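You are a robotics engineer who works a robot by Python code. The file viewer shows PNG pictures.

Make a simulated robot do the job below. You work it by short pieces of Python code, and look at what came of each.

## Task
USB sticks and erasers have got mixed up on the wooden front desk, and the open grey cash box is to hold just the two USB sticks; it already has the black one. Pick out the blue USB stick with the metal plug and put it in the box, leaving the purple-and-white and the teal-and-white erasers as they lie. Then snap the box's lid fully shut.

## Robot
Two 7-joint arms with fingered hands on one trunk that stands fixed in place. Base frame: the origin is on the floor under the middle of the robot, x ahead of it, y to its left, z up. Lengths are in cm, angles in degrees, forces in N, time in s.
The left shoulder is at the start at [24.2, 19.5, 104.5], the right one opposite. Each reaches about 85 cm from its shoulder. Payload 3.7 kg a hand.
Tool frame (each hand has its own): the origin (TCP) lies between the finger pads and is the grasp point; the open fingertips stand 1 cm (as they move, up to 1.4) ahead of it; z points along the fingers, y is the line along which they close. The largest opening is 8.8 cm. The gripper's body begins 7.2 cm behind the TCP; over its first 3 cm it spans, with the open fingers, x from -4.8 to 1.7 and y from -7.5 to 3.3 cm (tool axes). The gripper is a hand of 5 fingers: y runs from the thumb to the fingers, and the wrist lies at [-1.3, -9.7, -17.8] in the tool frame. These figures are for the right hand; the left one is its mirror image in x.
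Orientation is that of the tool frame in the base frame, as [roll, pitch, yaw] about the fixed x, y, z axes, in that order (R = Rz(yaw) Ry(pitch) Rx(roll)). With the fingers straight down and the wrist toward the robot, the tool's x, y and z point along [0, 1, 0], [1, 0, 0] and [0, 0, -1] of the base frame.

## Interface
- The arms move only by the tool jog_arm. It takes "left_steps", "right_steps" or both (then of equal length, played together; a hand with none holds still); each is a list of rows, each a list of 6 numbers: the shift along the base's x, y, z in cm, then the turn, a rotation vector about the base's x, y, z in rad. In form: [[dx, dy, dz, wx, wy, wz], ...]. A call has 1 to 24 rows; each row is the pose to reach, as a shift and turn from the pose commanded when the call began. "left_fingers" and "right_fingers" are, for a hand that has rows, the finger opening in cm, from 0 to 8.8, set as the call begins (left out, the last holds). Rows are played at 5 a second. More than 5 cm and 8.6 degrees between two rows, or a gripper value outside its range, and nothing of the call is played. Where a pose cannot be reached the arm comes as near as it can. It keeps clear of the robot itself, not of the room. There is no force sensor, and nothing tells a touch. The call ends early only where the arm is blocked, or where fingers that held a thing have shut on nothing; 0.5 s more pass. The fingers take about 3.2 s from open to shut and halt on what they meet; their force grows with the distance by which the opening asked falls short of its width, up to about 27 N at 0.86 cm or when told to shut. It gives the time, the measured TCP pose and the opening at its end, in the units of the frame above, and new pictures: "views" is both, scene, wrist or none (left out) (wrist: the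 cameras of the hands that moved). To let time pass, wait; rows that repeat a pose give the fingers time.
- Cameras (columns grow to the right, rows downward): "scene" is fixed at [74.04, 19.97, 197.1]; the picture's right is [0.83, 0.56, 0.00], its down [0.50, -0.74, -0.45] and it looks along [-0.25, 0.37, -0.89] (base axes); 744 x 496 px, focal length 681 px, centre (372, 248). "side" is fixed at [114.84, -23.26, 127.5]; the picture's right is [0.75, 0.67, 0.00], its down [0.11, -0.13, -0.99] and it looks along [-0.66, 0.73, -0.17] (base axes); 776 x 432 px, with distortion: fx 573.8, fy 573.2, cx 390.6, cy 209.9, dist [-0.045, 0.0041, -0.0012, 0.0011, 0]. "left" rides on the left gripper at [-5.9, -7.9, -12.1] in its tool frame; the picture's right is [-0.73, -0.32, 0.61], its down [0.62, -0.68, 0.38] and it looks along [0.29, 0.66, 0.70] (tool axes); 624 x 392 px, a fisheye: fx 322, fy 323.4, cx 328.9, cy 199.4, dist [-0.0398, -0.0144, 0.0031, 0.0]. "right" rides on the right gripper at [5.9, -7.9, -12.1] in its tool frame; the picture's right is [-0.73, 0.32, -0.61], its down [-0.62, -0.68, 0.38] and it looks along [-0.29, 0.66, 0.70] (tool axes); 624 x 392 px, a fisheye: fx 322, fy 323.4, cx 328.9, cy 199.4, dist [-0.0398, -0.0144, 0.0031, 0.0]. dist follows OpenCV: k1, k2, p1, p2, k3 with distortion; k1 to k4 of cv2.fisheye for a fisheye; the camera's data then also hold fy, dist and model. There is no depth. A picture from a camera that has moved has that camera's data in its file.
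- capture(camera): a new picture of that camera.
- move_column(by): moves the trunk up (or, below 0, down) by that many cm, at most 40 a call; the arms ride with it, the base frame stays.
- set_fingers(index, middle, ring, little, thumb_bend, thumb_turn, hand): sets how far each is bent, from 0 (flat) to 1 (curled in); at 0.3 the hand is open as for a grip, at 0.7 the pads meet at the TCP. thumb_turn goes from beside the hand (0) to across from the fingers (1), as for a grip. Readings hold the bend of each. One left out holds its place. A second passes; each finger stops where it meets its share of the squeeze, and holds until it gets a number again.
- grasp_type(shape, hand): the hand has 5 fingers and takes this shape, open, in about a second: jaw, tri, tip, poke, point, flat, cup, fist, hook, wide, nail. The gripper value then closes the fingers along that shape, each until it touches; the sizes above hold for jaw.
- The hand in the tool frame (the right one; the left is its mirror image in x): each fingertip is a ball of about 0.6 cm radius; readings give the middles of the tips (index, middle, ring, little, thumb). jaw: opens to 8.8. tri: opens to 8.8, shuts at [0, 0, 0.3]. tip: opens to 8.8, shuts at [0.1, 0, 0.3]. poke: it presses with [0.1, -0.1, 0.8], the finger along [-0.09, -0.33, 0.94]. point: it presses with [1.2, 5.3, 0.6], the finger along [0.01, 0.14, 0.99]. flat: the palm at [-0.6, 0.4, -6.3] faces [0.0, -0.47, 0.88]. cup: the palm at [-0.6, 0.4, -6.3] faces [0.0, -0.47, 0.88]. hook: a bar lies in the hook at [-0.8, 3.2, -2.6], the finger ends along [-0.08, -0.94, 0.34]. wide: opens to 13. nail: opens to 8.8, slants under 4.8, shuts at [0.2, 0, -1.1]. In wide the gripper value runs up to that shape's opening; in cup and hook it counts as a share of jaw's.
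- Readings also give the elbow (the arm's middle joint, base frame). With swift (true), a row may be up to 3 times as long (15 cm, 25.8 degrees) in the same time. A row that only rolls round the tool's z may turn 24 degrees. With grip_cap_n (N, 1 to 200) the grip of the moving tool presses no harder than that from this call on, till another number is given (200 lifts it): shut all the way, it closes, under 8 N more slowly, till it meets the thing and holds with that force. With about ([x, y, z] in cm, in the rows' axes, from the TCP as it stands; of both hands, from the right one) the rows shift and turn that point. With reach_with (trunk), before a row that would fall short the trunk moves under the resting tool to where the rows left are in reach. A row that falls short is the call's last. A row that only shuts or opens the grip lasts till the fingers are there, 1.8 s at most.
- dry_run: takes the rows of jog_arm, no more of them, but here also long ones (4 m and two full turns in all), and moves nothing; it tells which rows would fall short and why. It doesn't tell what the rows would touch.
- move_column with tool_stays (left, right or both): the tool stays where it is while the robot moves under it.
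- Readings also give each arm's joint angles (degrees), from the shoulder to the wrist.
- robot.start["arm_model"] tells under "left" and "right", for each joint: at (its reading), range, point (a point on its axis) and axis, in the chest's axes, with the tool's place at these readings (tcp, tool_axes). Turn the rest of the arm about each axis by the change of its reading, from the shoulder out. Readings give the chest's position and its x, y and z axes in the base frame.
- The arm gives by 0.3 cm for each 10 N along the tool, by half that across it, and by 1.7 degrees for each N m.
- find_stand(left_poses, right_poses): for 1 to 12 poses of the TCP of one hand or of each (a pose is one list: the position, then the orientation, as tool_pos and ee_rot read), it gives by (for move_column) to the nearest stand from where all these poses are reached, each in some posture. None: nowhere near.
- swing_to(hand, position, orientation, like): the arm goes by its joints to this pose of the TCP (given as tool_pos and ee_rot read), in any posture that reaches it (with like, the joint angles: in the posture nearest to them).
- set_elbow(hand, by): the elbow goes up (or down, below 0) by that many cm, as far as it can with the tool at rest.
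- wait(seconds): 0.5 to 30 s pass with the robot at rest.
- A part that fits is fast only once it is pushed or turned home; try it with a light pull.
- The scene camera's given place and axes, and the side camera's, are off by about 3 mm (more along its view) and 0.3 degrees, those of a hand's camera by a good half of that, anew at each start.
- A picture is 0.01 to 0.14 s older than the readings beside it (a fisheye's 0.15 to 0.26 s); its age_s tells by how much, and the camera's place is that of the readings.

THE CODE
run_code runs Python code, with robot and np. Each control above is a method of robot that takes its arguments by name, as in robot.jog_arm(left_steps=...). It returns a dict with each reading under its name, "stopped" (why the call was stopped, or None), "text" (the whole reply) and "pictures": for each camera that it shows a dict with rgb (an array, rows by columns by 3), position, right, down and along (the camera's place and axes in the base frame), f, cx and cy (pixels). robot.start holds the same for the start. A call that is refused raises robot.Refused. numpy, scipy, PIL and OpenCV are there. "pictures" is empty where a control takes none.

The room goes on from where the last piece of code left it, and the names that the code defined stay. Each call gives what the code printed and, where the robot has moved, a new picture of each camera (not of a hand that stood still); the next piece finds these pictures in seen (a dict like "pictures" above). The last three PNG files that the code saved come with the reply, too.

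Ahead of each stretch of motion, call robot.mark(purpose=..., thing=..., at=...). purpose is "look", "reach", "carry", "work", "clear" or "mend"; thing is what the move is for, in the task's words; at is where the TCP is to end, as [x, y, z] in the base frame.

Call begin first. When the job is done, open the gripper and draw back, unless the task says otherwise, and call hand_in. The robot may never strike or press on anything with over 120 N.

Request:
begin()

```text
The code runs in /workdir/runs/start0.
time_s: 0.0
left_tool_pos: [37.44, 39.24, 129.43]
left_ee_rot: [-180.0, 0.0, 90.0]
left_gripper_width: 8.77
left_shape: jaw
left_bend: [0.3, 0.3, 0.3, 0.3, 0.3, 0.97]
left_fingertips: [[-0.59, 4.92, 0.15], [0.9, 4.99, 0.29], [2.4, 4.99, 0.05], [3.58, 4.82, -1.61], [0.08, -4.99, 0.08]]
left_joint angles: [78.8, 118.7, 31.3, 94.9, 124.8, -115.1, 20.8]
left_elbow: [15.96, 48.04, 119.96]
right_tool_pos: [58.86, 0.81, 123.98]
right_ee_rot: [179.9, 0.1, 90.1]
right_gripper_width: 8.77
right_shape: jaw
right_bend: [0.3, 0.3, 0.3, 0.3, 0.3, 0.97]
right_fingertips: [[0.57, 4.87, 0.19], [-0.87, 5.01, 0.33], [-2.36, 5.03, -0.02], [-3.65, 4.8, -1.57], [0.05, -4.99, 0.06]]
right_joint angles: [168.7, 17.0, -65.0, 92.2, -88.4, 115.2, -104.3]
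right_elbow: [48.97, -26.57, 125.24]
trunk travel left (down, up): [-7.5, 34.0]
chest position: [22.9, -0.09, 105.76]
chest axes: [[0.7533, 0.0, -0.6577], [0.0, 1.0, 0.0], [0.6577, 0.0, 0.7533]]
at 0 s; pictures: scene, right, left, side
```

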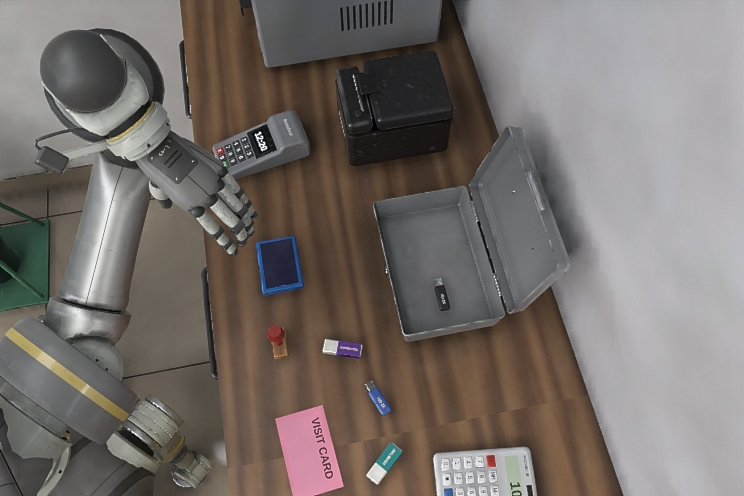

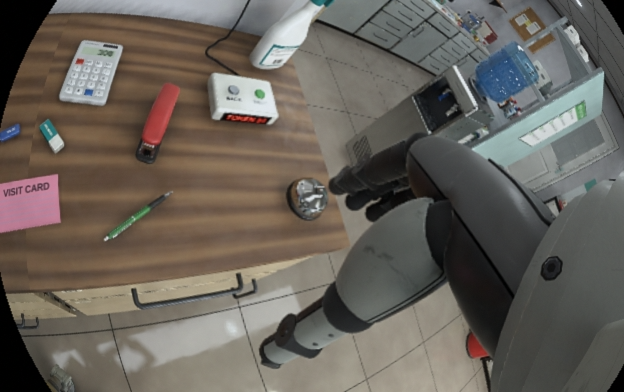

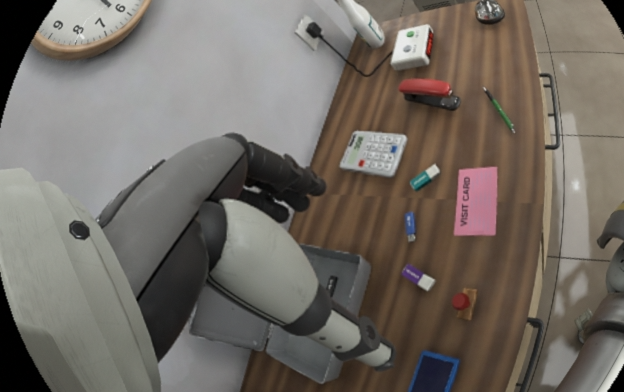

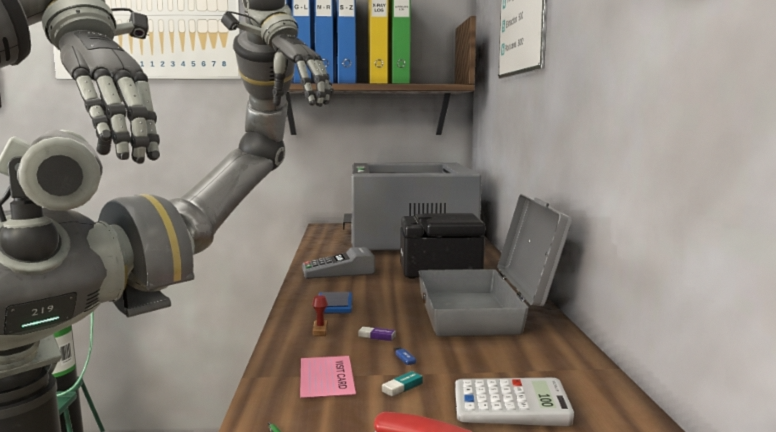

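```python
import cv2, numpy as np
from PIL import Image
S=robot.start
print(S.keys())
for k,p in S['pictures'].items():
    print(k,{a:(b if a!='rgb' else b.shape) for a,b in p.items()})
print(S['arm_model'])
P0=S['pictures']
def crop(p,x0,y0,x1,y1,s,name,grid=True,step=10):
    im=p['rgb'] if isinstance(p,dict) else p
    c=cv2.resize(np.ascontiguousarray(im[y0:y1,x0:x1]),None,fx=s,fy=s,interpolation=cv2.INTER_CUBIC)
    if grid:
        for x in range((x0//step+1)*step,x1,step):
            X=int((x-x0+0.5)*s); cv2.line(c,(X,0),(X,8),(255,255,0),1); 
            if x%(2*step)==0: cv2.putText(c,str(x),(X-12,20),cv2.FONT_HERSHEY_SIMPLEX,0.4,(255,255,0),1)
        for y in range((y0//step+1)*step,y1,step):
            Y=int((y-y0+0.5)*s); cv2.line(c,(0,Y),(8,Y),(255,255,0),1); 
            if y%(2*step)==0: cv2.putText(c,str(y),(10,Y+4),cv2.FONT_HERSHEY_SIMPLEX,0.4,(255,255,0),1)
    Image.fromarray(c).save(name)
crop(P0['scene'],310,325,430,495,6,'a.png')
crop(P0['scene'],360,115,590,355,4,'b.png')
crop(P0['side'],340,180,590,410,4,'c.png')
```

```text
dict_keys(['stopped', 'text', 'time_s', 'left_tool_pos', 'left_ee_rot', 'left_gripper_width', 'left_shape', 'left_bend', 'left_fingertips', 'left_joint angles', 'left_elbow', 'right_tool_pos', 'right_ee_rot', 'right_gripper_width', 'right_shape', 'right_bend', 'right_fingertips', 'right_joint angles', 'right_elbow', 'trunk travel left (down, up)', 'chest position', 'chest axes', 'pictures', 'arm_model'])
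scene {'position': array([ 74.04,  19.97, 197.1 ]), 'right': array([0.831 , 0.5563, 0.    ]), 'down': array([ 0.4978, -0.7437, -0.4462]), 'along': array([-0.2482,  0.3708, -0.8949]), 'f': 681.4, 'cx': 372.0, 'cy': 248.0, 'age_s': 0.11, 'rgb': (496, 744, 3)}
right {'position': array([ 50.93,   6.77, 136.  ]), 'right': array([ 0.3243, -0.7255,  0.6069]), 'down': array([-0.6817, -0.6241, -0.3819]), 'along': array([ 0.6558, -0.2899, -0.697 ]), 'f': 322.0, 'cx': 328.9, 'cy': 199.4, 'fy': 323.4, 'dist': array([-0.0398, -0.0144,  0.0031,  0.    ]), 'model': 'fisheye', 'age_s': 0.181, 'rgb': (392, 624, 3)}
left {'position': array([ 29.61,  33.42, 141.34]), 'right': array([-0.3244, -0.7252, -0.6073]), 'down': array([-0.6805,  0.6249, -0.3826]), 'along': array([ 0.657 ,  0.2892, -0.6962]), 'f': 322.0, 'cx': 328.9, 'cy': 199.4, 'fy': 323.4, 'dist': array([-0.0398, -0.0144,  0.0031,  0.    ]), 'model': 'fisheye', 'age_s': 0.217, 'rgb': (392, 624, 3)}
side {'position': array([114.84, -23.26, 127.5 ]), 'right': array([0.7452, 0.6669, 0.    ]), 'down': array([ 0.1134, -0.1267, -0.9854]), 'along': array([-0.6571,  0.7343, -0.1701]), 'f': 573.8, 'cx': 390.6, 'cy': 209.9, 'fy': 573.2, 'dist': array([-0.045 ,  0.0041, -0.0012,  0.0011,  0.    ]), 'model': 'radial', 'age_s': 0.07, 'rgb': (432, 776, 3)}
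{'left': {'at': [78.79, 118.68, 31.31, 94.86, 124.83, -115.07, 20.83], 'range': [[-66.0, 170.0], [-23.0, 147.0], [-147.0, 147.0], [2.0, 144.0], [-164.0, 164.0], [-115.0, 115.0], [-172.0, 172.0]], 'point': [[2.0, 12.5, 0.0], [2.0, 19.5, 0.0], [-2.7, 28.26, 0.93], [-14.51, 47.95, 5.89], [-18.35, 47.34, 15.4], [-23.37, 40.6, 34.52], [-17.98, 40.6, 33.39]], 'axis': [[0.0, -1.0, 0.0], [0.1944, 0.0, 0.9809], [0.4707, -0.8773, -0.0933], [0.8363, 0.41, 0.364], [0.2402, 0.3227, -0.9155], [-0.0731, -0.9344, -0.3486], [-0.9786, -0.0002, 0.2059]], 'slides': [False, False, False, False, False, False, False], 'tcp': [-4.37, 39.34, 27.5], 'tool_axes': [[-0.0001, 1.0, 0.0006], [0.7534, -0.0003, 0.6576], [0.6576, 0.0005, -0.7534]]}, 'right': {'at': [168.69, 17.0, -64.96, 92.21, -88.36, 115.16, -104.3], 'range': [[-66.0, 170.0], [-23.0, 147.0], [-147.0, 147.0], [2.0, 144.0], [-164.0, 164.0], [-115.0, 115.0], [-172.0, 172.0]], 'point': [[2.0, -12.5, 0.0], [2.0, -19.5, 0.0], [3.87, -22.42, 9.36], [7.15, -26.63, 32.24], [4.03, -18.79, 38.1], [-3.7, -0.47, 44.5], [1.68, -0.46, 43.36]], 'axis': [[0.0, -1.0, 0.0], [0.9806, 0.0, -0.1961], [0.1875, -0.2924, 0.9377], [-0.9127, -0.4048, 0.0563], [-0.3701, 0.877, 0.3063], [-0.1994, 0.247, -0.9483], [0.9786, 0.0001, -0.2057]], 'slides': [False, False, False, False, False, False, False], 'tcp': [15.3, 0.8, 37.47], 'tool_axes': [[-0.0001, 1.0, 0.0001], [0.7532, 0.0, 0.6578], [0.6578, 0.0001, -0.7532]]}}
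at 0 s; pictures: a.png, b.png, c.png
```

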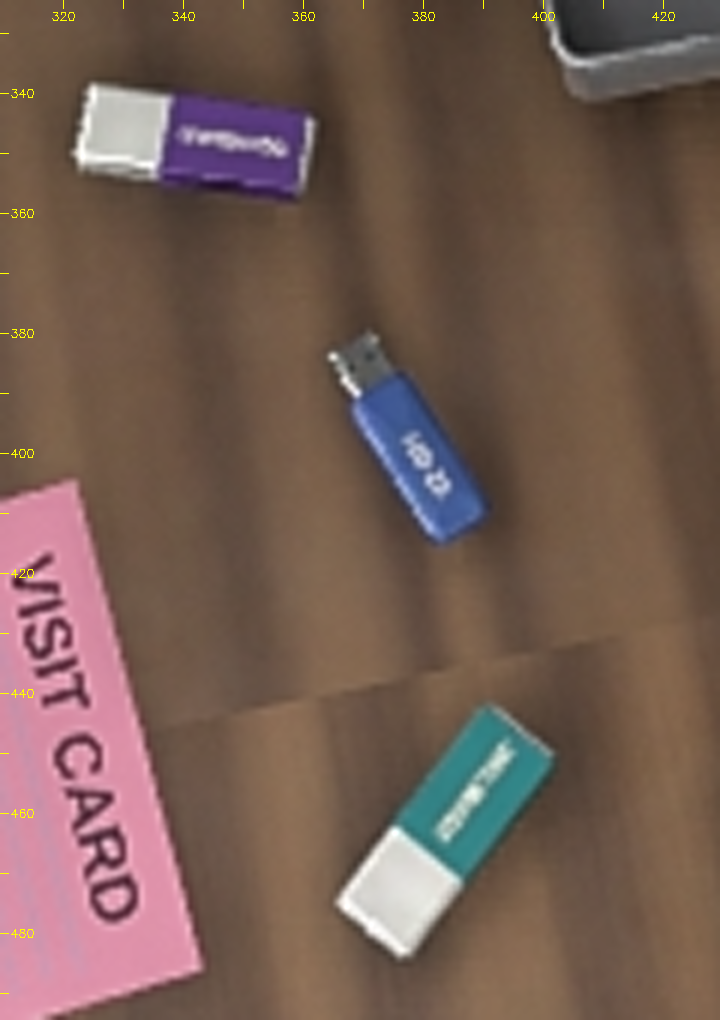

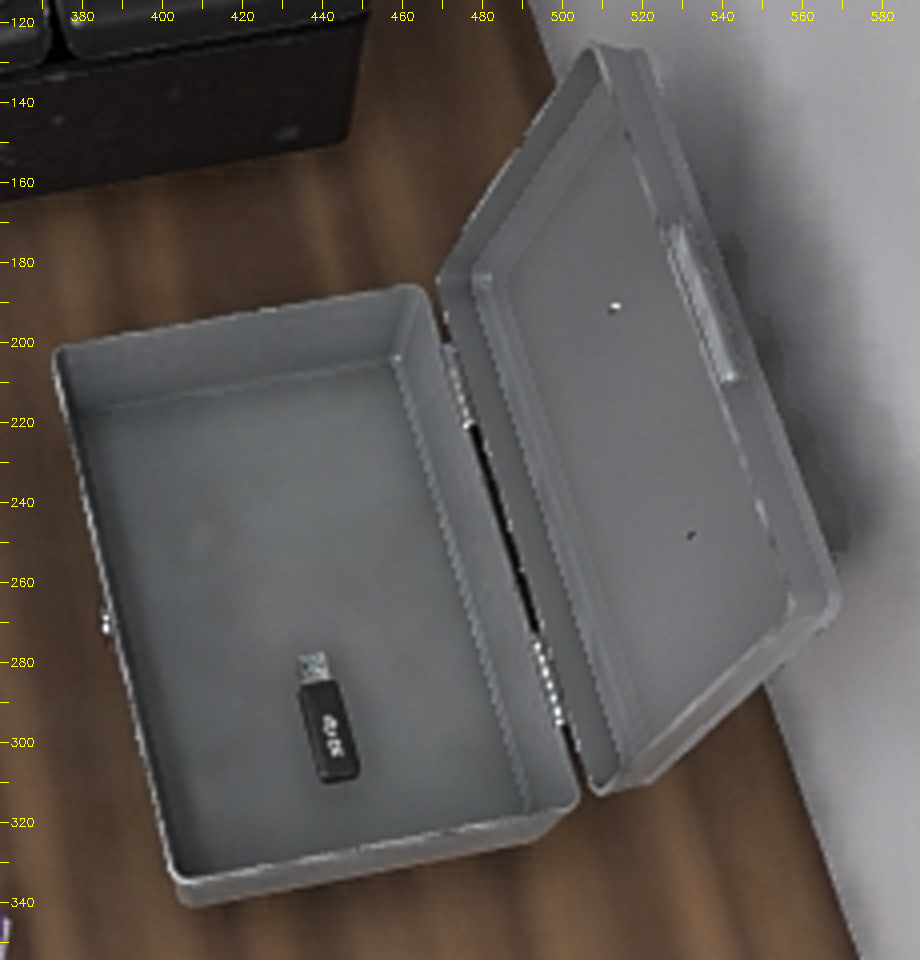

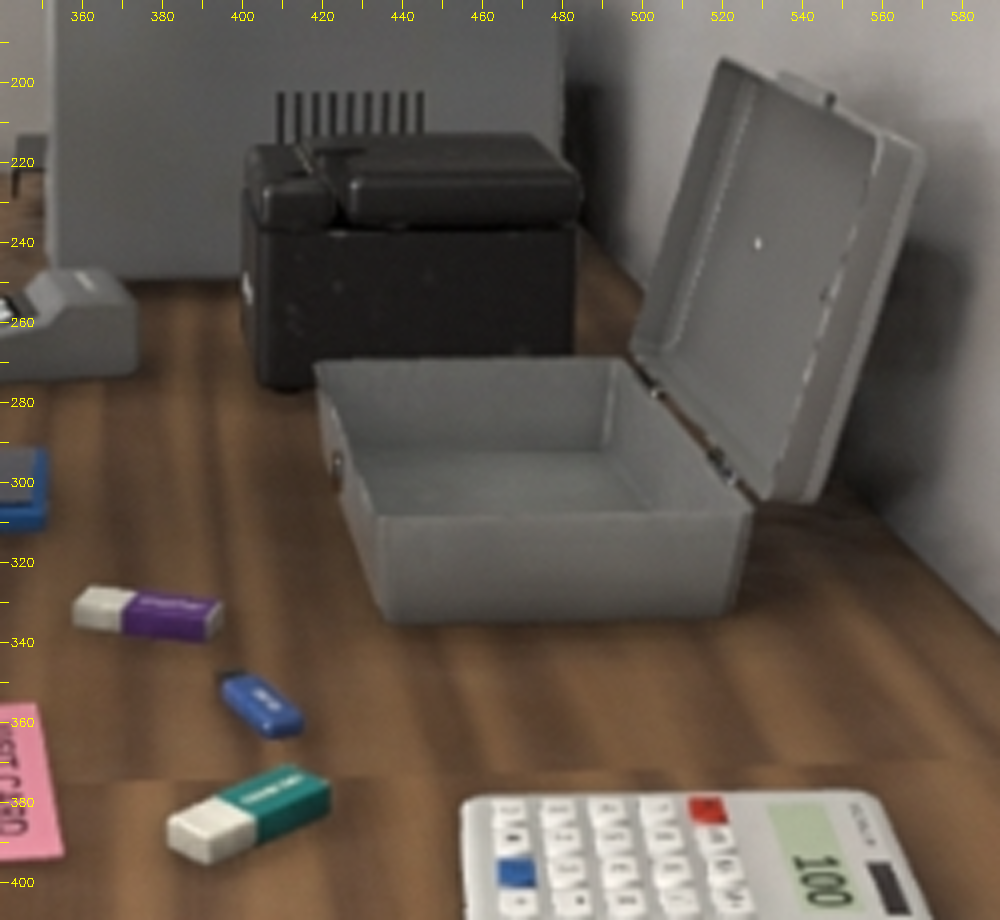

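```python
from scipy.spatial.transform import Rotation as Rot
def Rc(p):
    R=np.array([p['right'],p['down'],p['along']],float).T
    U,_,Vt=np.linalg.svd(R); return U@Vt
def Kof(p): return np.array([[p['f'],0,p['cx']],[0,p.get('fy',p['f']),p['cy']],[0,0,1.]])
def ray(p,uv):
    pt=np.array(uv,float).reshape(1,1,2); K=Kof(p)
    m=p.get('model')
    if m=='fisheye': n=cv2.fisheye.undistortPoints(pt,K,np.array(p['dist'],float)).ravel()
    elif m=='radial': n=cv2.undistortPoints(pt,K,np.array(p['dist'],float)).ravel()
    else: n=np.array([(uv[0]-K[0,2])/K[0,0],(uv[1]-K[1,2])/K[1,1]])
    d=Rc(p)@np.array([n[0],n[1],1.]); return np.array(p['position'],float),d/np.linalg.norm(d)
def proj(p,X):
    X=np.atleast_2d(np.array(X,float)); c=(X-p['position'])@Rc(p); K=Kof(p); m=p.get('model')
    if m=='fisheye':
        r=np.hypot(c[:,0],c[:,1]); th=np.arctan2(r,c[:,2]); k=p['dist']
        td=th*(1+k[0]*th**2+k[1]*th**4+k[2]*th**6+k[3]*th**8)
        uv=np.c_[K[0,0]*td*c[:,0]/r+K[0,2],K[1,1]*td*c[:,1]/r+K[1,2]]
    elif m=='radial': uv=cv2.projectPoints(c,np.zeros(3),np.zeros(3),K,np.array(p['dist'],float))[0].reshape(-1,2)
    else: uv=np.c_[K[0,0]*c[:,0]/c[:,2]+K[0,2],K[1,1]*c[:,1]/c[:,2]+K[1,2]]
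    return uv
def tri(obs):
    A=np.zeros((3,3));b=np.zeros(3)
    for p,uv in obs:
        o,d=ray(p,uv); M=np.eye(3)-np.outer(d,d); A+=M;b+=M@o
    X=np.linalg.solve(A,b)
    return X.round(2),[ (proj(p,X)[0]-np.array(uv)).round(1).tolist() for p,uv in obs]
def onz(p,uv,z):
    o,d=ray(p,uv); return (o+d*(z-o[2])/d[2]).round(2)
crop(P0['scene'],265,390,365,496,9,'a.png',step=5)
crop(P0['side'],290,315,435,405,8,'b.png',step=5)
crop(P0['left'],390,155,510,300,7,'c.png',step=5)
```

```text
at 0 s; pictures: a.png, b.png, c.png
```

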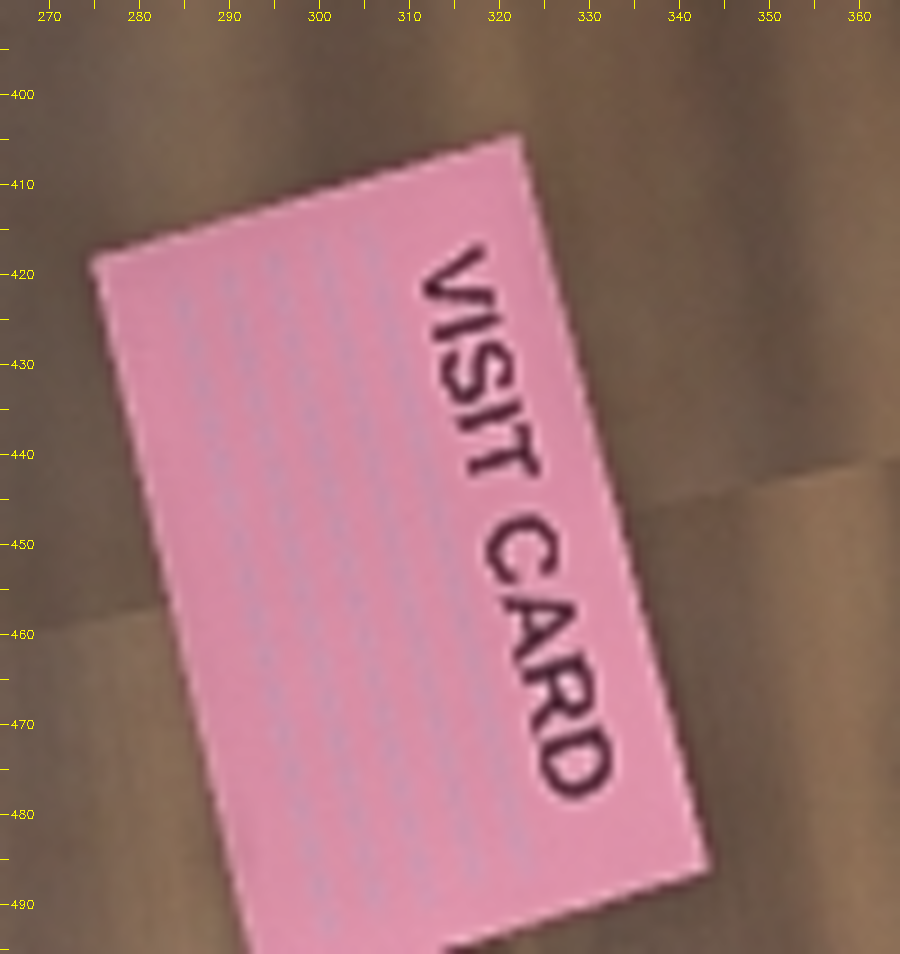

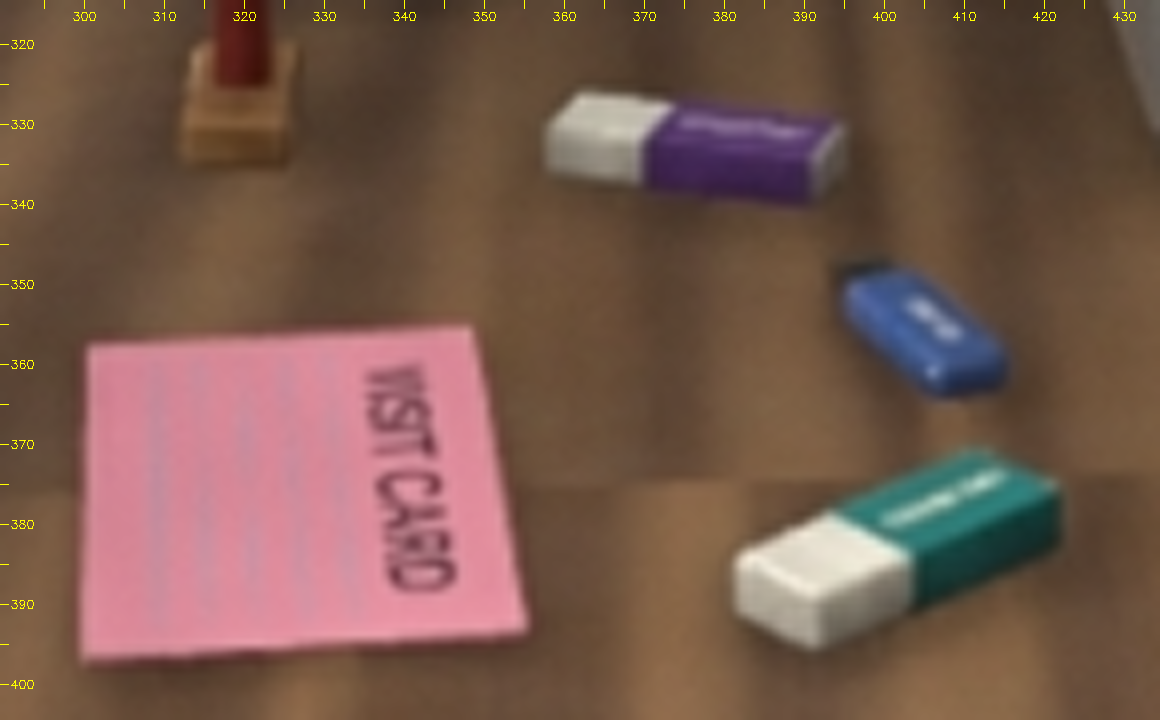

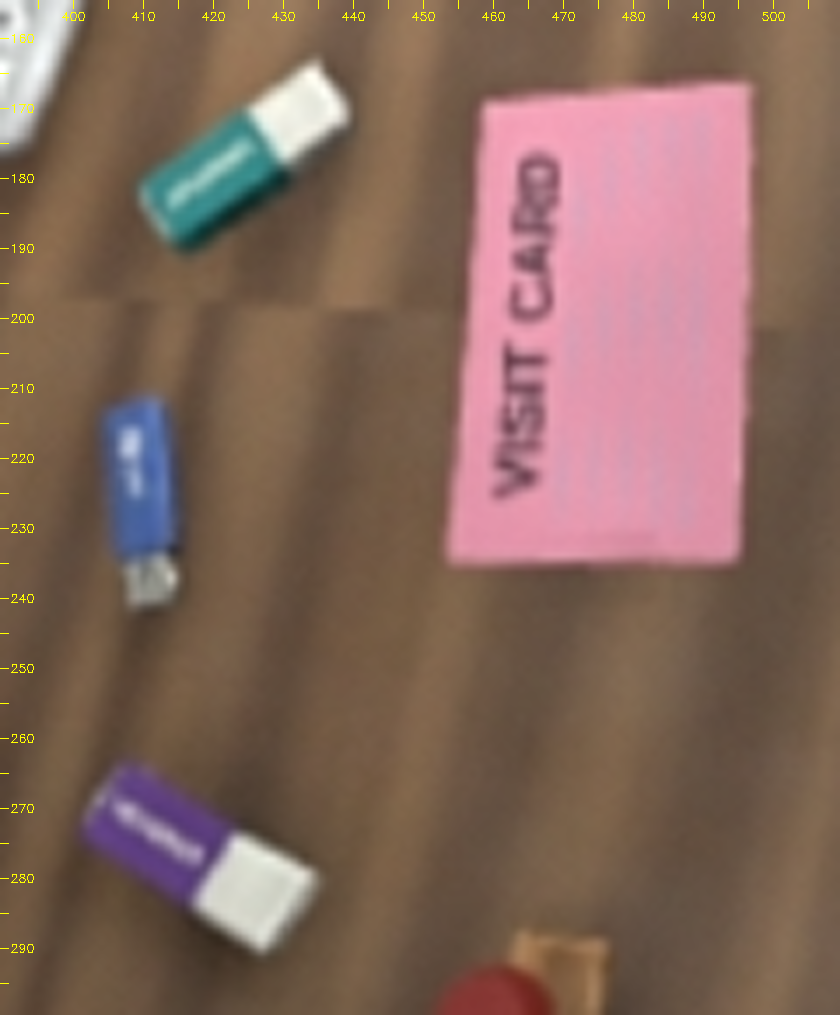

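```python
sc,sd,lf,rt=P0['scene'],P0['side'],P0['left'],P0['right']
print('card A',tri([(sc,(322.3,404.3)),(sd,(348.5,355.1)),(lf,(453,235.2))]))
print('card B',tri([(sc,(274.6,418.2)),(sd,(300.4,357.5)),(lf,(495.3,235))]))
print('card C',tri([(sc,(343.5,486.2)),(sd,(355.6,393.4)),(lf,(458.4,168.8))]))
print('card D',tri([(sd,(299.4,397.1)),(lf,(497,166.1))]))
print('stick label',tri([(sc,(380.6,402)),(sd,(406.3,354.4)),(lf,(408.3,220.4))]))
print('teal label',tri([(sc,(388.6,456.5)),(sd,(407.5,376.8)),(lf,(419.5,179.4))]))
print('purple label',tri([(sc,(348.3,348)),(sd,(382.5,330.3)),(lf,(411.8,273.5))]))
print('box rim FR',tri([(sc,(403,335)),(sd,(434,308.5))]))
print('box rim BR',tri([(sc,(504.5,315)),(sd,(528,307))]))
print('box rim FL',tri([(sc,(372.5,201.5)),(sd,(418,270))]))
print('box rim BL',tri([(sc,(465.5,185.5)),(sd,(495.5,269))]))
print('lid top L',tri([(sc,(507.5,125.5)),(sd,(520,194))]))
print('lid top R',tri([(sc,(558,267)),(sd,(559.5,213))]))
print('lid top R back',tri([(sc,(570,266)),(sd,(571,217))]))
print('lid bot R',tri([(sc,(508,313.5)),(sd,(531.5,305))]))
print('lid bot L',tri([(sc,(469,184)),(sd,(497,267))]))
print('rivet',tri([(sc,(513,191)),(sd,(529,240.3))]))
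print('tab R',tri([(sc,(542,209.5)),(sd,(547,203))]))
print('tab L',tri([(sc,(529,171)),(sd,(535,197.5))]))
print('lock',tri([(sc,(386,270.5)),(sd,(423.5,296))]))
crop(rt,0,105,100,245,7,'a.png',step=5)
crop(lf,180,235,400,392,5,'b.png',step=10)
```

```text
card A (array([52.78, 36.83, 89.16]), [[-2.6, 1.5], [3.5, -0.8], [0.7, 0.7]])
card B (array([47.84, 30.89, 89.16]), [[-2.5, 1.5], [2.9, -0.4], [0.2, 0.6]])
card C (array([62.67, 28.55, 89.21]), [[-2.6, 1.7], [3.8, -1.0], [0.5, 0.7]])
card D (array([57.65, 22.41, 89.18]), [[2.0, -0.5], [1.4, -0.1]])
stick label (array([60.43, 42.08, 89.92]), [[-2.3, 2.0], [3.5, -1.4], [0.8, 1.2]])
teal label (array([65.97, 35.78, 90.16]), [[-2.8, 1.7], [3.8, -1.2], [0.4, 0.8]])
purple label (array([51.21, 46.52, 90.14]), [[-2.1, 1.8], [3.0, -1.1], [0.7, 1.1]])
box rim FR (array([57.81, 52.32, 93.98]), [[-2.7, 0.3], [2.5, -0.1]])
box rim BR (array([69.44, 64.28, 93.85]), [[-3.5, 0.1], [3.2, -0.4]])
box rim FL (array([39.98, 70.04, 93.77]), [[-3.1, 0.4], [2.5, -0.1]])
box rim BL (array([51.87, 82.03, 93.72]), [[-2.9, 0.2], [2.3, -0.3]])
lid top L (array([ 55.26,  85.28, 110.19]), [[-3.1, 0.2], [2.2, -0.4]])
lid top R (array([ 72.85,  67.52, 110.56]), [[-4.1, 0.0], [3.3, -0.6]])
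lid top R back (array([ 74.21,  69.04, 109.82]), [[-3.8, -0.0], [3.0, -0.6]])
lid bot R (array([69.83, 64.7 , 94.19]), [[-3.2, 0.1], [2.9, -0.4]])
lid bot L (array([52.23, 82.27, 94.2 ]), [[-3.6, 0.3], [2.9, -0.3]])
rivet (array([ 60.45,  80.59, 101.69]), [[-3.6, 0.2], [2.9, -0.4]])
tab R (array([ 66.85,  74.47, 110.77]), [[-2.9, 0.1], [2.2, -0.4]])
tab L (array([ 62.05,  79.19, 110.82]), [[-3.7, 0.2], [2.8, -0.5]])
lock (array([48.85, 60.87, 92.15]), [[-3.2, 0.4], [2.8, -0.2]])
at 0 s; pictures: a.png, b.png
```

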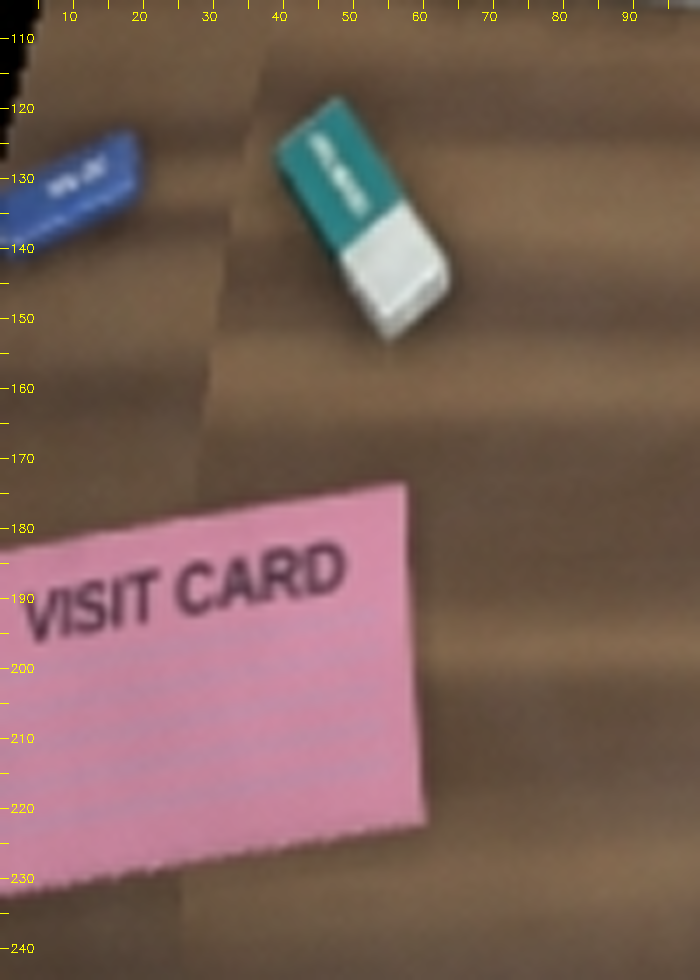

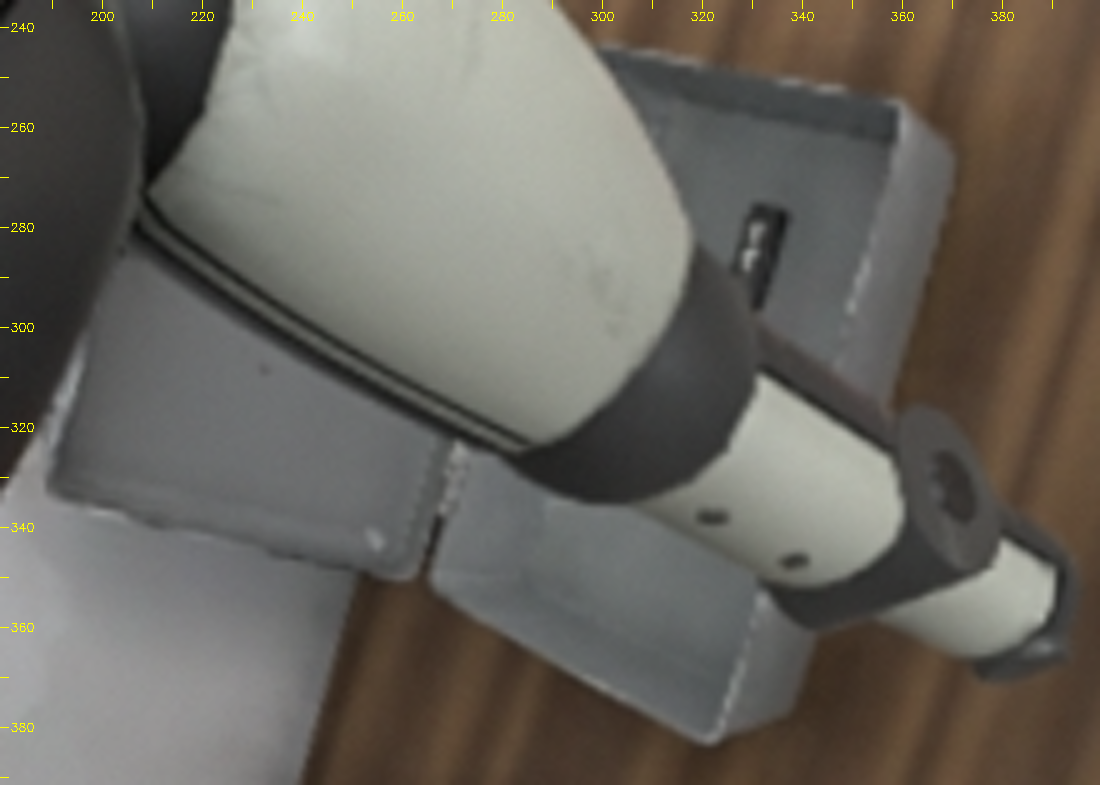

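```python
def toolR(rpy): return Rot.from_euler('xyz',rpy,degrees=True).as_matrix()
def tips(r,h='left'):
    return np.array(r[h+'_tool_pos'])+np.array(r[h+'_fingertips'])@toolR(r[h+'_ee_rot']).T
def cropm(p,x0,y0,x1,y1,s,name,pts=None,step=10,lines=None):
    crop(p,x0,y0,x1,y1,s,name,step=step)
    c=np.array(Image.open(name))
    if pts is not None:
        for u,v in proj(p,pts):
            cv2.drawMarker(c,(int((u-x0+.5)*s),int((v-y0+.5)*s)),(255,0,0),cv2.MARKER_CROSS,9,1)
    if lines is not None:
        for L in lines:
            q=proj(p,L); q=((q-[x0,y0]+.5)*s).astype(np.int32)
            cv2.polylines(c,[q.reshape(-1,1,2)],False,(0,255,0),1)
    Image.fromarray(c).save(name)
TL,TR=tips(S),tips(S,'right')
print(proj(sc,TL),proj(sd,TL),proj(sd,TR),proj(lf,TL))
cropm(sc,135,125,270,270,7,'a.png',TL)
cropm(sd,215,0,345,120,8,'b.png',TL)
cropm(sd,50,0,180,175,6,'c.png',TR)
```

```text
[[228.15387026 253.40534022]
 [237.33913591 244.31321909]
 [245.37380303 233.4375313 ]
 [248.33671689 217.8705548 ]
 [164.45238129 205.57800861]] [[312.12681659 100.03124277]
 [319.38478763 101.00477779]
 [326.20597866  99.63893099]
 [330.64309439  89.6626609 ]
 [277.95152012 100.50149459]] [[155.32817801 152.512961  ]
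 [140.91532156 154.99795228]
 [124.34466933 152.00064316]
 [107.1282722  134.72921999]
 [105.85615206 147.33145893]] [[318.26896124 185.37257282]
 [301.27401328 201.84522072]
 [281.25804931 215.96041123]
 [248.44057733 220.29809233]
 [379.59506116 354.47973614]]
at 0 s; pictures: a.png, b.png, c.png
```

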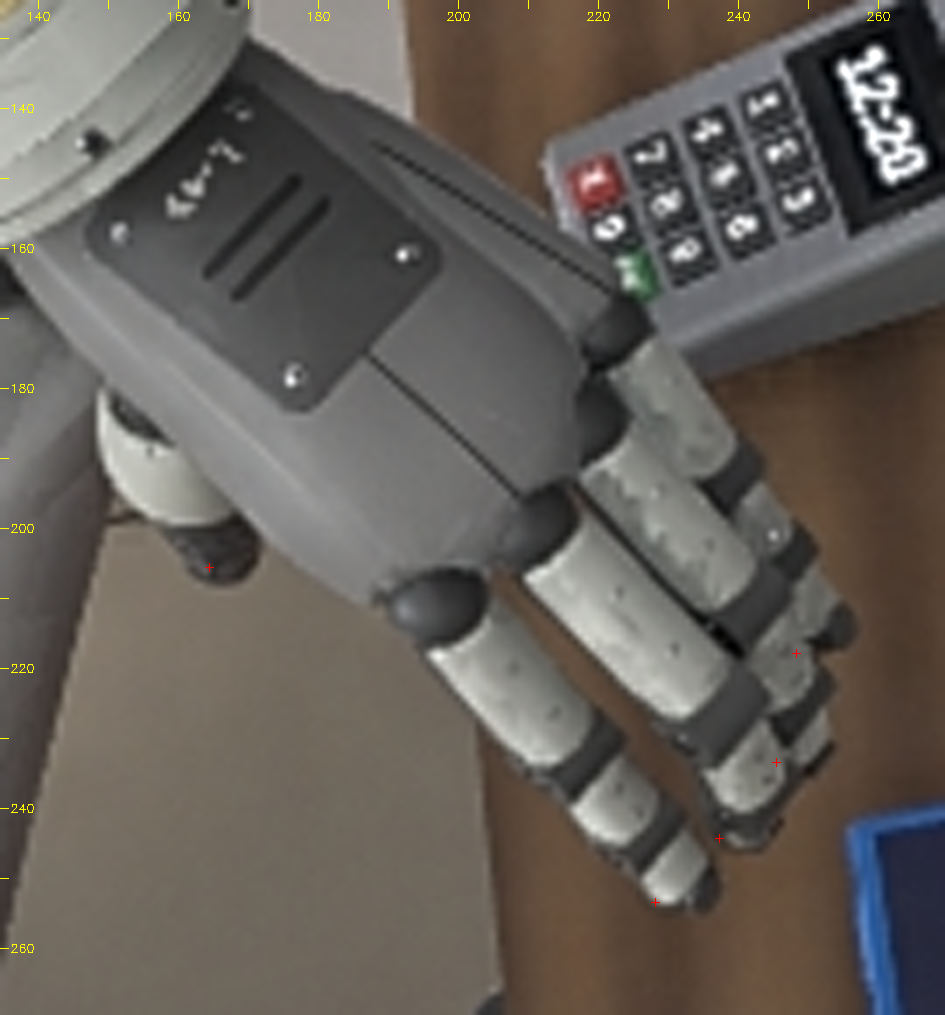

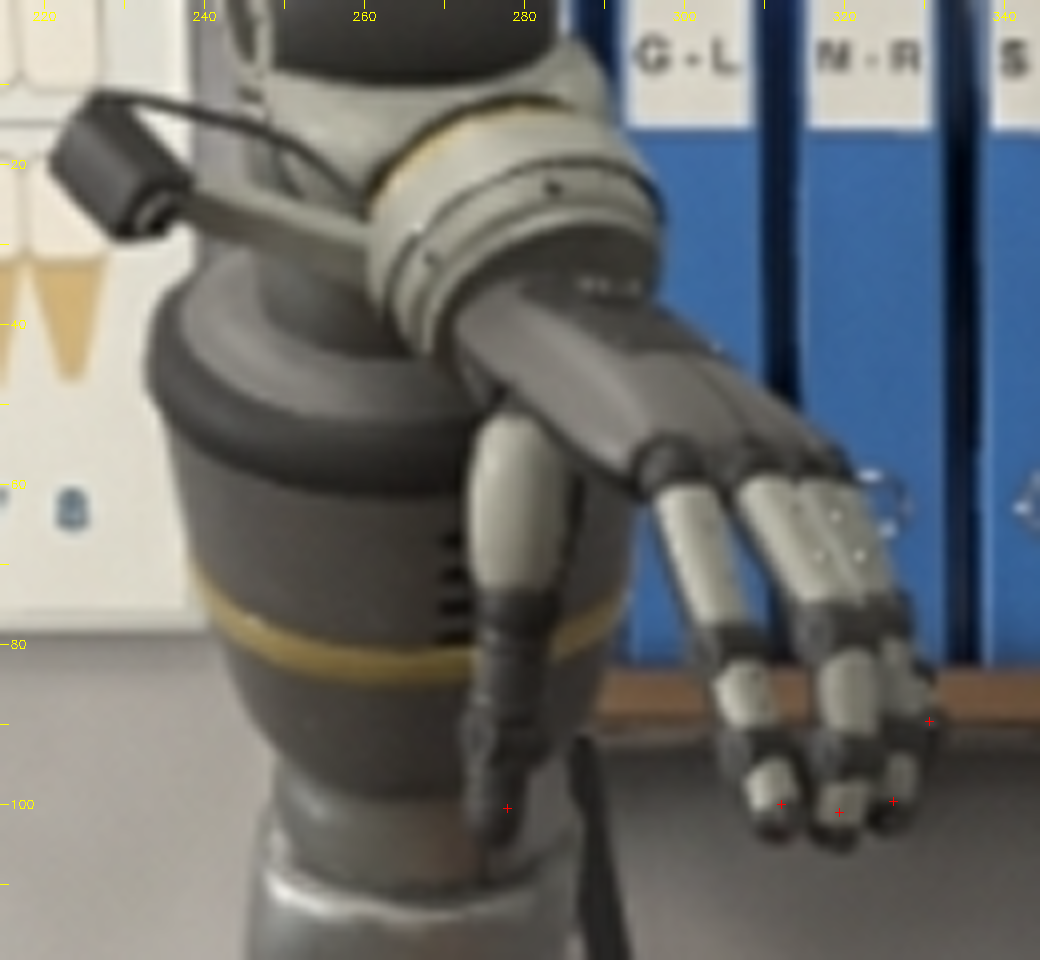

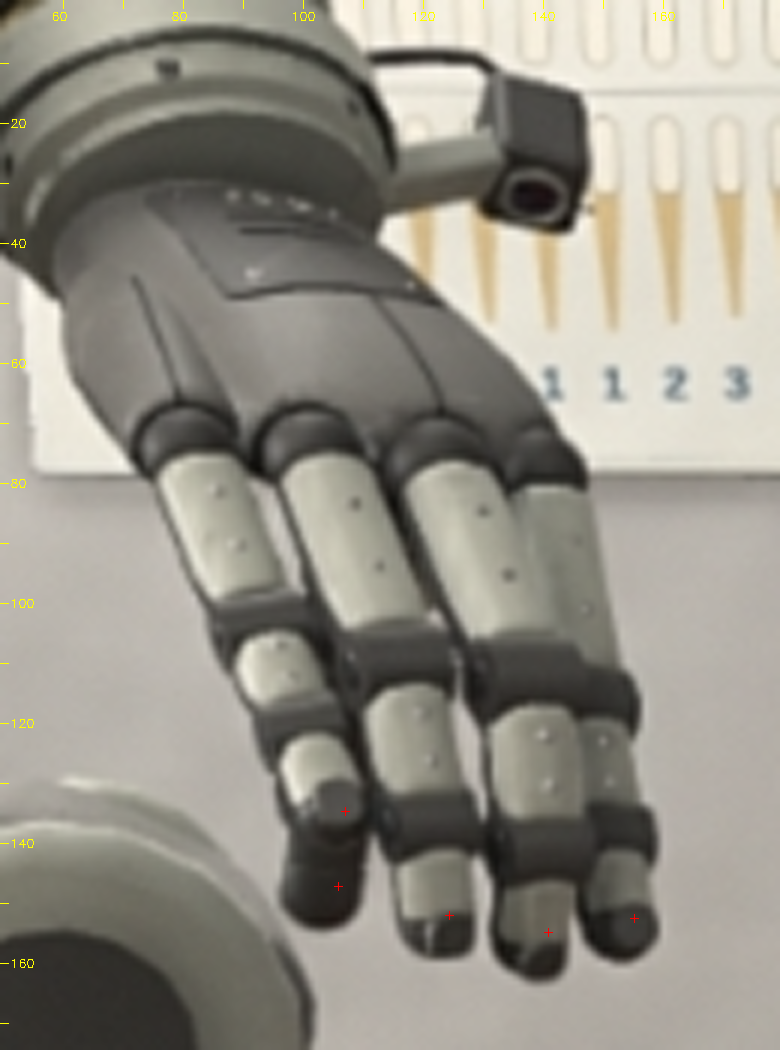

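```python
from scipy.optimize import least_squares
def corr(p,c):
    # c: 3 shift (camera axes, cm), 3 rotation (camera axes, rad)
    q=dict(p); R=Rc(p); q['position']=np.array(p['position'])+R@c[:3]
    R2=R@Rot.from_rotvec(c[3:]).as_matrix(); q['right'],q['down'],q['along']=R2.T
    return q
names=['scene','side','left','right']
views={'sc':('scene',sc),'sd':('side',sd),'lf':('left',lf),'rt':('right',rt)}
feat={
'cA':{'sc':(322.3,404.3),'sd':(348.5,355.1),'lf':(453,235.2)},
'cB':{'sc':(274.6,418.2),'sd':(300.4,357.5),'lf':(495.3,235)},
'cC':{'sc':(343.5,486.2),'sd':(355.6,393.4),'lf':(458.4,168.8),'rt':(58,173.4)},
'cD':{'sd':(299.4,397.1),'lf':(497,166.1),'rt':(61,222.3)},
'stick':{'sc':(380.6,402),'sd':(406.3,354.4),'lf':(408.3,220.4),'rt':(11,129.8)},
'teal':{'sc':(388.6,456.5),'sd':(407.5,376.8),'lf':(419.5,179.4),'rt':(48.3,129.5)},
'purple':{'sc':(348.3,348),'sd':(382.5,330.3),'lf':(411.8,273.5)},
'FR':{'sc':(403,335),'sd':(434,308.5),'lf':(360,254.5)},
'FL':{'sc':(372.5,201.5),'sd':(418,270),'lf':(322.5,384)},
'BL':{'sc':(465.5,185.5),'sd':(495.5,269),'lf':(265,350.5)},
'BR':{'sc':(504.5,315),'sd':(528,307)},
'lidTL':{'sc':(507.5,125.5),'sd':(520,194),'lf':(188.5,333)},
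'lidTR':{'sc':(558,267),'sd':(559.5,213)},
'lidTRb':{'sc':(570,266),'sd':(571,217)},
'lidBR':{'sc':(508,313.5),'sd':(531.5,305)},
'lidBRb':{'sc':(522,310.5),'sd':(543.5,305.5)},
'lidBL':{'sc':(469,184),'sd':(497,267),'lf':(262.5,351)},
'rivet':{'sc':(513,191),'sd':(529,240.3),'lf':(232.3,308.3)},
'tabR':{'sc':(542,209.5),'sd':(547,203)},
'tabL':{'sc':(529,171),'sd':(535,197.5)},
'black':{'sc':(442.7,298.3),'lf':(330.5,283.7)},
}
known=[('sc',TL[0],(232.5,250.2)),('sc',TL[1],(241.3,241.3)),('sc',TL[3],(252.5,214.2)),('sc',TL[4],(166.5,202.5)),
       ('sd',TL[0],(311.3,101.5)),('sd',TL[1],(318.6,102.5)),('sd',TL[2],(325.3,100.8)),('sd',TL[4],(276.2,101.8)),
       ('sd',TR[0],(152.8,153.8)),('sd',TR[1],(138,156.8)),('sd',TR[2],(122.2,153.5)),('sd',TR[4],(103.2,148.3))]
def bundle():
    keys=list(feat)
    X0=np.array([tri([(views[v][1],uv) for v,uv in feat[k].items()])[0] for k in keys])
    sig={'scene':[.3,.3,.5]+[np.radians(.3)]*3,'side':[.3,.3,.5]+[np.radians(.3)]*3,'left':[.18,.18,.25]+[np.radians(.2)]*3,'right':[.18,.18,.25]+[np.radians(.2)]*3}
    def f(x):
        C={n:x[6*i:6*i+6] for i,n in enumerate(names)}; X=x[24:].reshape(-1,3)
        V={v:corr(p,C[n]) for v,(n,p) in views.items()}
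        r=[C[n]/np.array(sig[n]) for n in names]
        for k,Xk in zip(keys,X):
            s=0.4 if k[0] in 'cstpr' and not k.startswith('tab') else 1.0
            for v,uv in feat[k].items(): r.append((proj(V[v],Xk)[0]-uv)/s)
        for v,Xk,uv in known: r.append((proj(V[v],Xk)[0]-uv)/1.5)
        zc=X[:4,2]; r.append((zc-zc.mean())/0.03)
        return np.concatenate(r)
    s=least_squares(f,np.r_[np.zeros(24),X0.ravel()],x_scale='jac')
    C={n:s.x[6*i:6*i+6] for i,n in enumerate(names)}
    cov=np.linalg.inv(s.jac.T@s.jac); sd_=np.sqrt(np.diag(cov))[24:].reshape(-1,3)
    X=dict(zip(keys,s.x[24:].reshape(-1,3)))
    print('cost',s.cost,len(s.fun)-len(s.x))
    for n in names: print(n,C[n][:3].round(2),np.degrees(C[n][3:]).round(2))
    for k,e in zip(keys,sd_): print(k,X[k].round(2),e.round(2))
    return C,X
C,X=bundle()
scc,sdc,lfc=corr(sc,C['scene']),corr(sd,C['side']),corr(lf,C['left'])
zt=np.mean([X[k][2] for k in['cA','cB','cC','cD']]);print(zt)
print('wall',onz(scc,(575,354),zt),onz(scc,(498,133),zt),onz(sdc,(589,338),zt),onz(sdc,(487,238),zt))
print('front',onz(scc,(227,470),zt),onz(scc,(183,30),zt))
for uv in [(364,383.5),(371.5,379.5),(368.5,391.3),(377,386.3),(391.5,410),(383,415.5)]: print(uv,onz(scc,uv,zt+.6))
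```

```text
cost 13.601209119264881 81
scene [-0.29  0.2   0.68] [-0.11 -0.15  0.12]
side [ 0.1  -0.15  0.08] [ 0.1   0.1  -0.21]
left [ 0.12  0.01 -0.14] [-0.17  0.04 -0.09]
right [0.09 0.12 0.02] [-0.06  0.05 -0.09]
cA [52.64 36.72 89.33] [0.13 0.13 0.17]
cB [47.71 30.81 89.33] [0.13 0.12 0.16]
cC [62.48 28.5  89.34] [0.13 0.12 0.16]
cD [57.53 22.6  89.32] [0.14 0.11 0.16]
stick [60.26 41.95 90.06] [0.13 0.14 0.18]
teal [65.78 35.68 90.29] [0.14 0.13 0.17]
purple [51.08 46.36 90.32] [0.13 0.14 0.19]
FR [58.01 51.8  94.59] [0.16 0.19 0.24]
FL [40.35 69.35 94.31] [0.19 0.27 0.29]
BL [52.26 80.98 94.45] [0.19 0.33 0.3 ]
BR [69.51 63.6  94.4 ] [0.19 0.27 0.29]
lidTL [ 55.56  84.23 110.76] [0.17 0.31 0.25]
lidTR [ 72.9   66.77 110.98] [0.17 0.25 0.25]
lidTRb [ 74.25  68.26 110.24] [0.18 0.26 0.25]
lidBR [69.9  64.01 94.74] [0.19 0.27 0.29]
lidBRb [71.43 65.71 94.58] [0.19 0.28 0.29]
lidBL [52.49 81.43 94.75] [0.19 0.33 0.3 ]
rivet [ 60.71  79.59 102.25] [0.14 0.24 0.21]
tabR [ 66.96  73.6  111.22] [0.18 0.29 0.27]
tabL [ 62.26  78.25 111.29] [0.19 0.32 0.28]
black [59.32 62.15 90.42] [0.19 0.28 0.45]
89.33211917258119
wall [82.11 66.19 89.33] [50.34 97.67 89.33] [78.4  69.36 89.33] [ 21.85 125.98  89.33]
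front [46.5  20.61 89.33] [-17.14  84.27  89.33]
(364, 383.5) [56.38 42.98 89.93]
(371.5, 379.5) [57.01 44.17 89.93]
(368.5, 391.3) [57.67 42.33 89.93]
(377, 386.3) [58.35 43.74 89.93]
(391.5, 410) [62.3  41.88 89.93]
(383, 415.5) [61.67 40.43 89.93]
at 0 s; pictures: none, as the robot has not moved
```

```python
nv=np.array([1,1,0])/np.sqrt(2); tv=np.array([-1,1,0])/np.sqrt(2); zv=np.array([0,0,1.])
def D(n,t,z): return n*nv+t*tv+z*zv
def toD(p): p=np.array(p); return np.array([p@nv,p@tv,p@zv]).T.round(2)
for k in X: print(k,toD(X[k]))
def Rdown(yaw): return toolR([180,0,yaw])
cur_p=np.array(S['left_tool_pos']); cur_R=toolR(S['left_ee_rot'])
def rows(poses,p0=None,R0=None):
    p0=cur_p if p0 is None else p0; R0=cur_R if R0 is None else R0
    return [list(map(float,np.r_[p-p0,Rot.from_matrix(R@R0.T).as_rotvec()])) for p,R in poses]
G=np.array([59.75,42.2,zt])
ps=[(G+[0,0,6],Rdown(155)),(G+[0,0,-.3],Rdown(155)),(G+[0,0,10],Rdown(155)),(D(85.5,10,100),Rdown(150)),(D(85.5,10,90),Rdown(150)),(D(85.5,10,116),Rdown(135)),(D(99,2,116),Rdown(135)),(D(99,2,108),Rdown(135))]
r=robot.dry_run(left_steps=rows(ps)); print(r)
print(robot.find_stand(left_poses=[list(map(float,np.r_[p,Rot.from_matrix(R).as_euler('xyz',degrees=True)])) for p,R in ps]))
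```

```text
cA [ 63.18 -11.26  89.33]
cB [ 55.52 -11.95  89.33]
cC [ 64.33 -24.03  89.34]
cD [ 56.66 -24.7   89.32]
stick [ 72.27 -12.95  90.06]
teal [ 71.74 -21.29  90.29]
purple [68.9  -3.34 90.32]
FR [77.65 -4.39 94.59]
FL [77.56 20.51 94.31]
BL [94.22 20.3  94.45]
BR [94.13 -4.18 94.4 ]
lidTL [ 98.85  20.27 110.76]
lidTR [ 98.76  -4.34 110.98]
lidTRb [100.77  -4.24 110.24]
lidBR [94.69 -4.16 94.74]
lidBRb [96.98 -4.04 94.58]
lidBL [94.69 20.46 94.75]
rivet [ 99.2   13.35 102.25]
tabR [ 99.39   4.69 111.22]
tabL [ 99.36  11.31 111.29]
black [85.89  2.   90.42]
{'stopped': None, 'text': 'left hand would fall short: row 7 (row 7: the arm is stretched; short by 2.0 cm and 0.0 degrees; another posture of the arm reaches the last pose; with reach_with the robot looks for a place from which the rows are in reach)\nleft fingertips at the last pose, as now bent (base frame): [[72.5, 74.6, 107.8], [71.6, 75.7, 107.7], [70.6, 76.7, 108.0], [69.5, 77.5, 109.6], [65.1, 68.0, 107.9]]', 'left hand would fall short': 'row 7 (row 7: the arm is stretched; short by 2.0 cm and 0.0 degrees; another posture of the arm reaches the last pose; with reach_with the robot looks for a place from which the rows are in reach)', 'left fingertips at the last pose, as now bent (base frame)': [[72.5, 74.6, 107.8], [71.6, 75.7, 107.7], [70.6, 76.7, 108.0], [69.5, 77.5, 109.6], [65.1, 68.0, 107.9]], 'pictures': {}}
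{'stopped': None, 'text': 'by: None', 'by': None, 'pictures': {}}
at 0 s; pictures: scene, side
```

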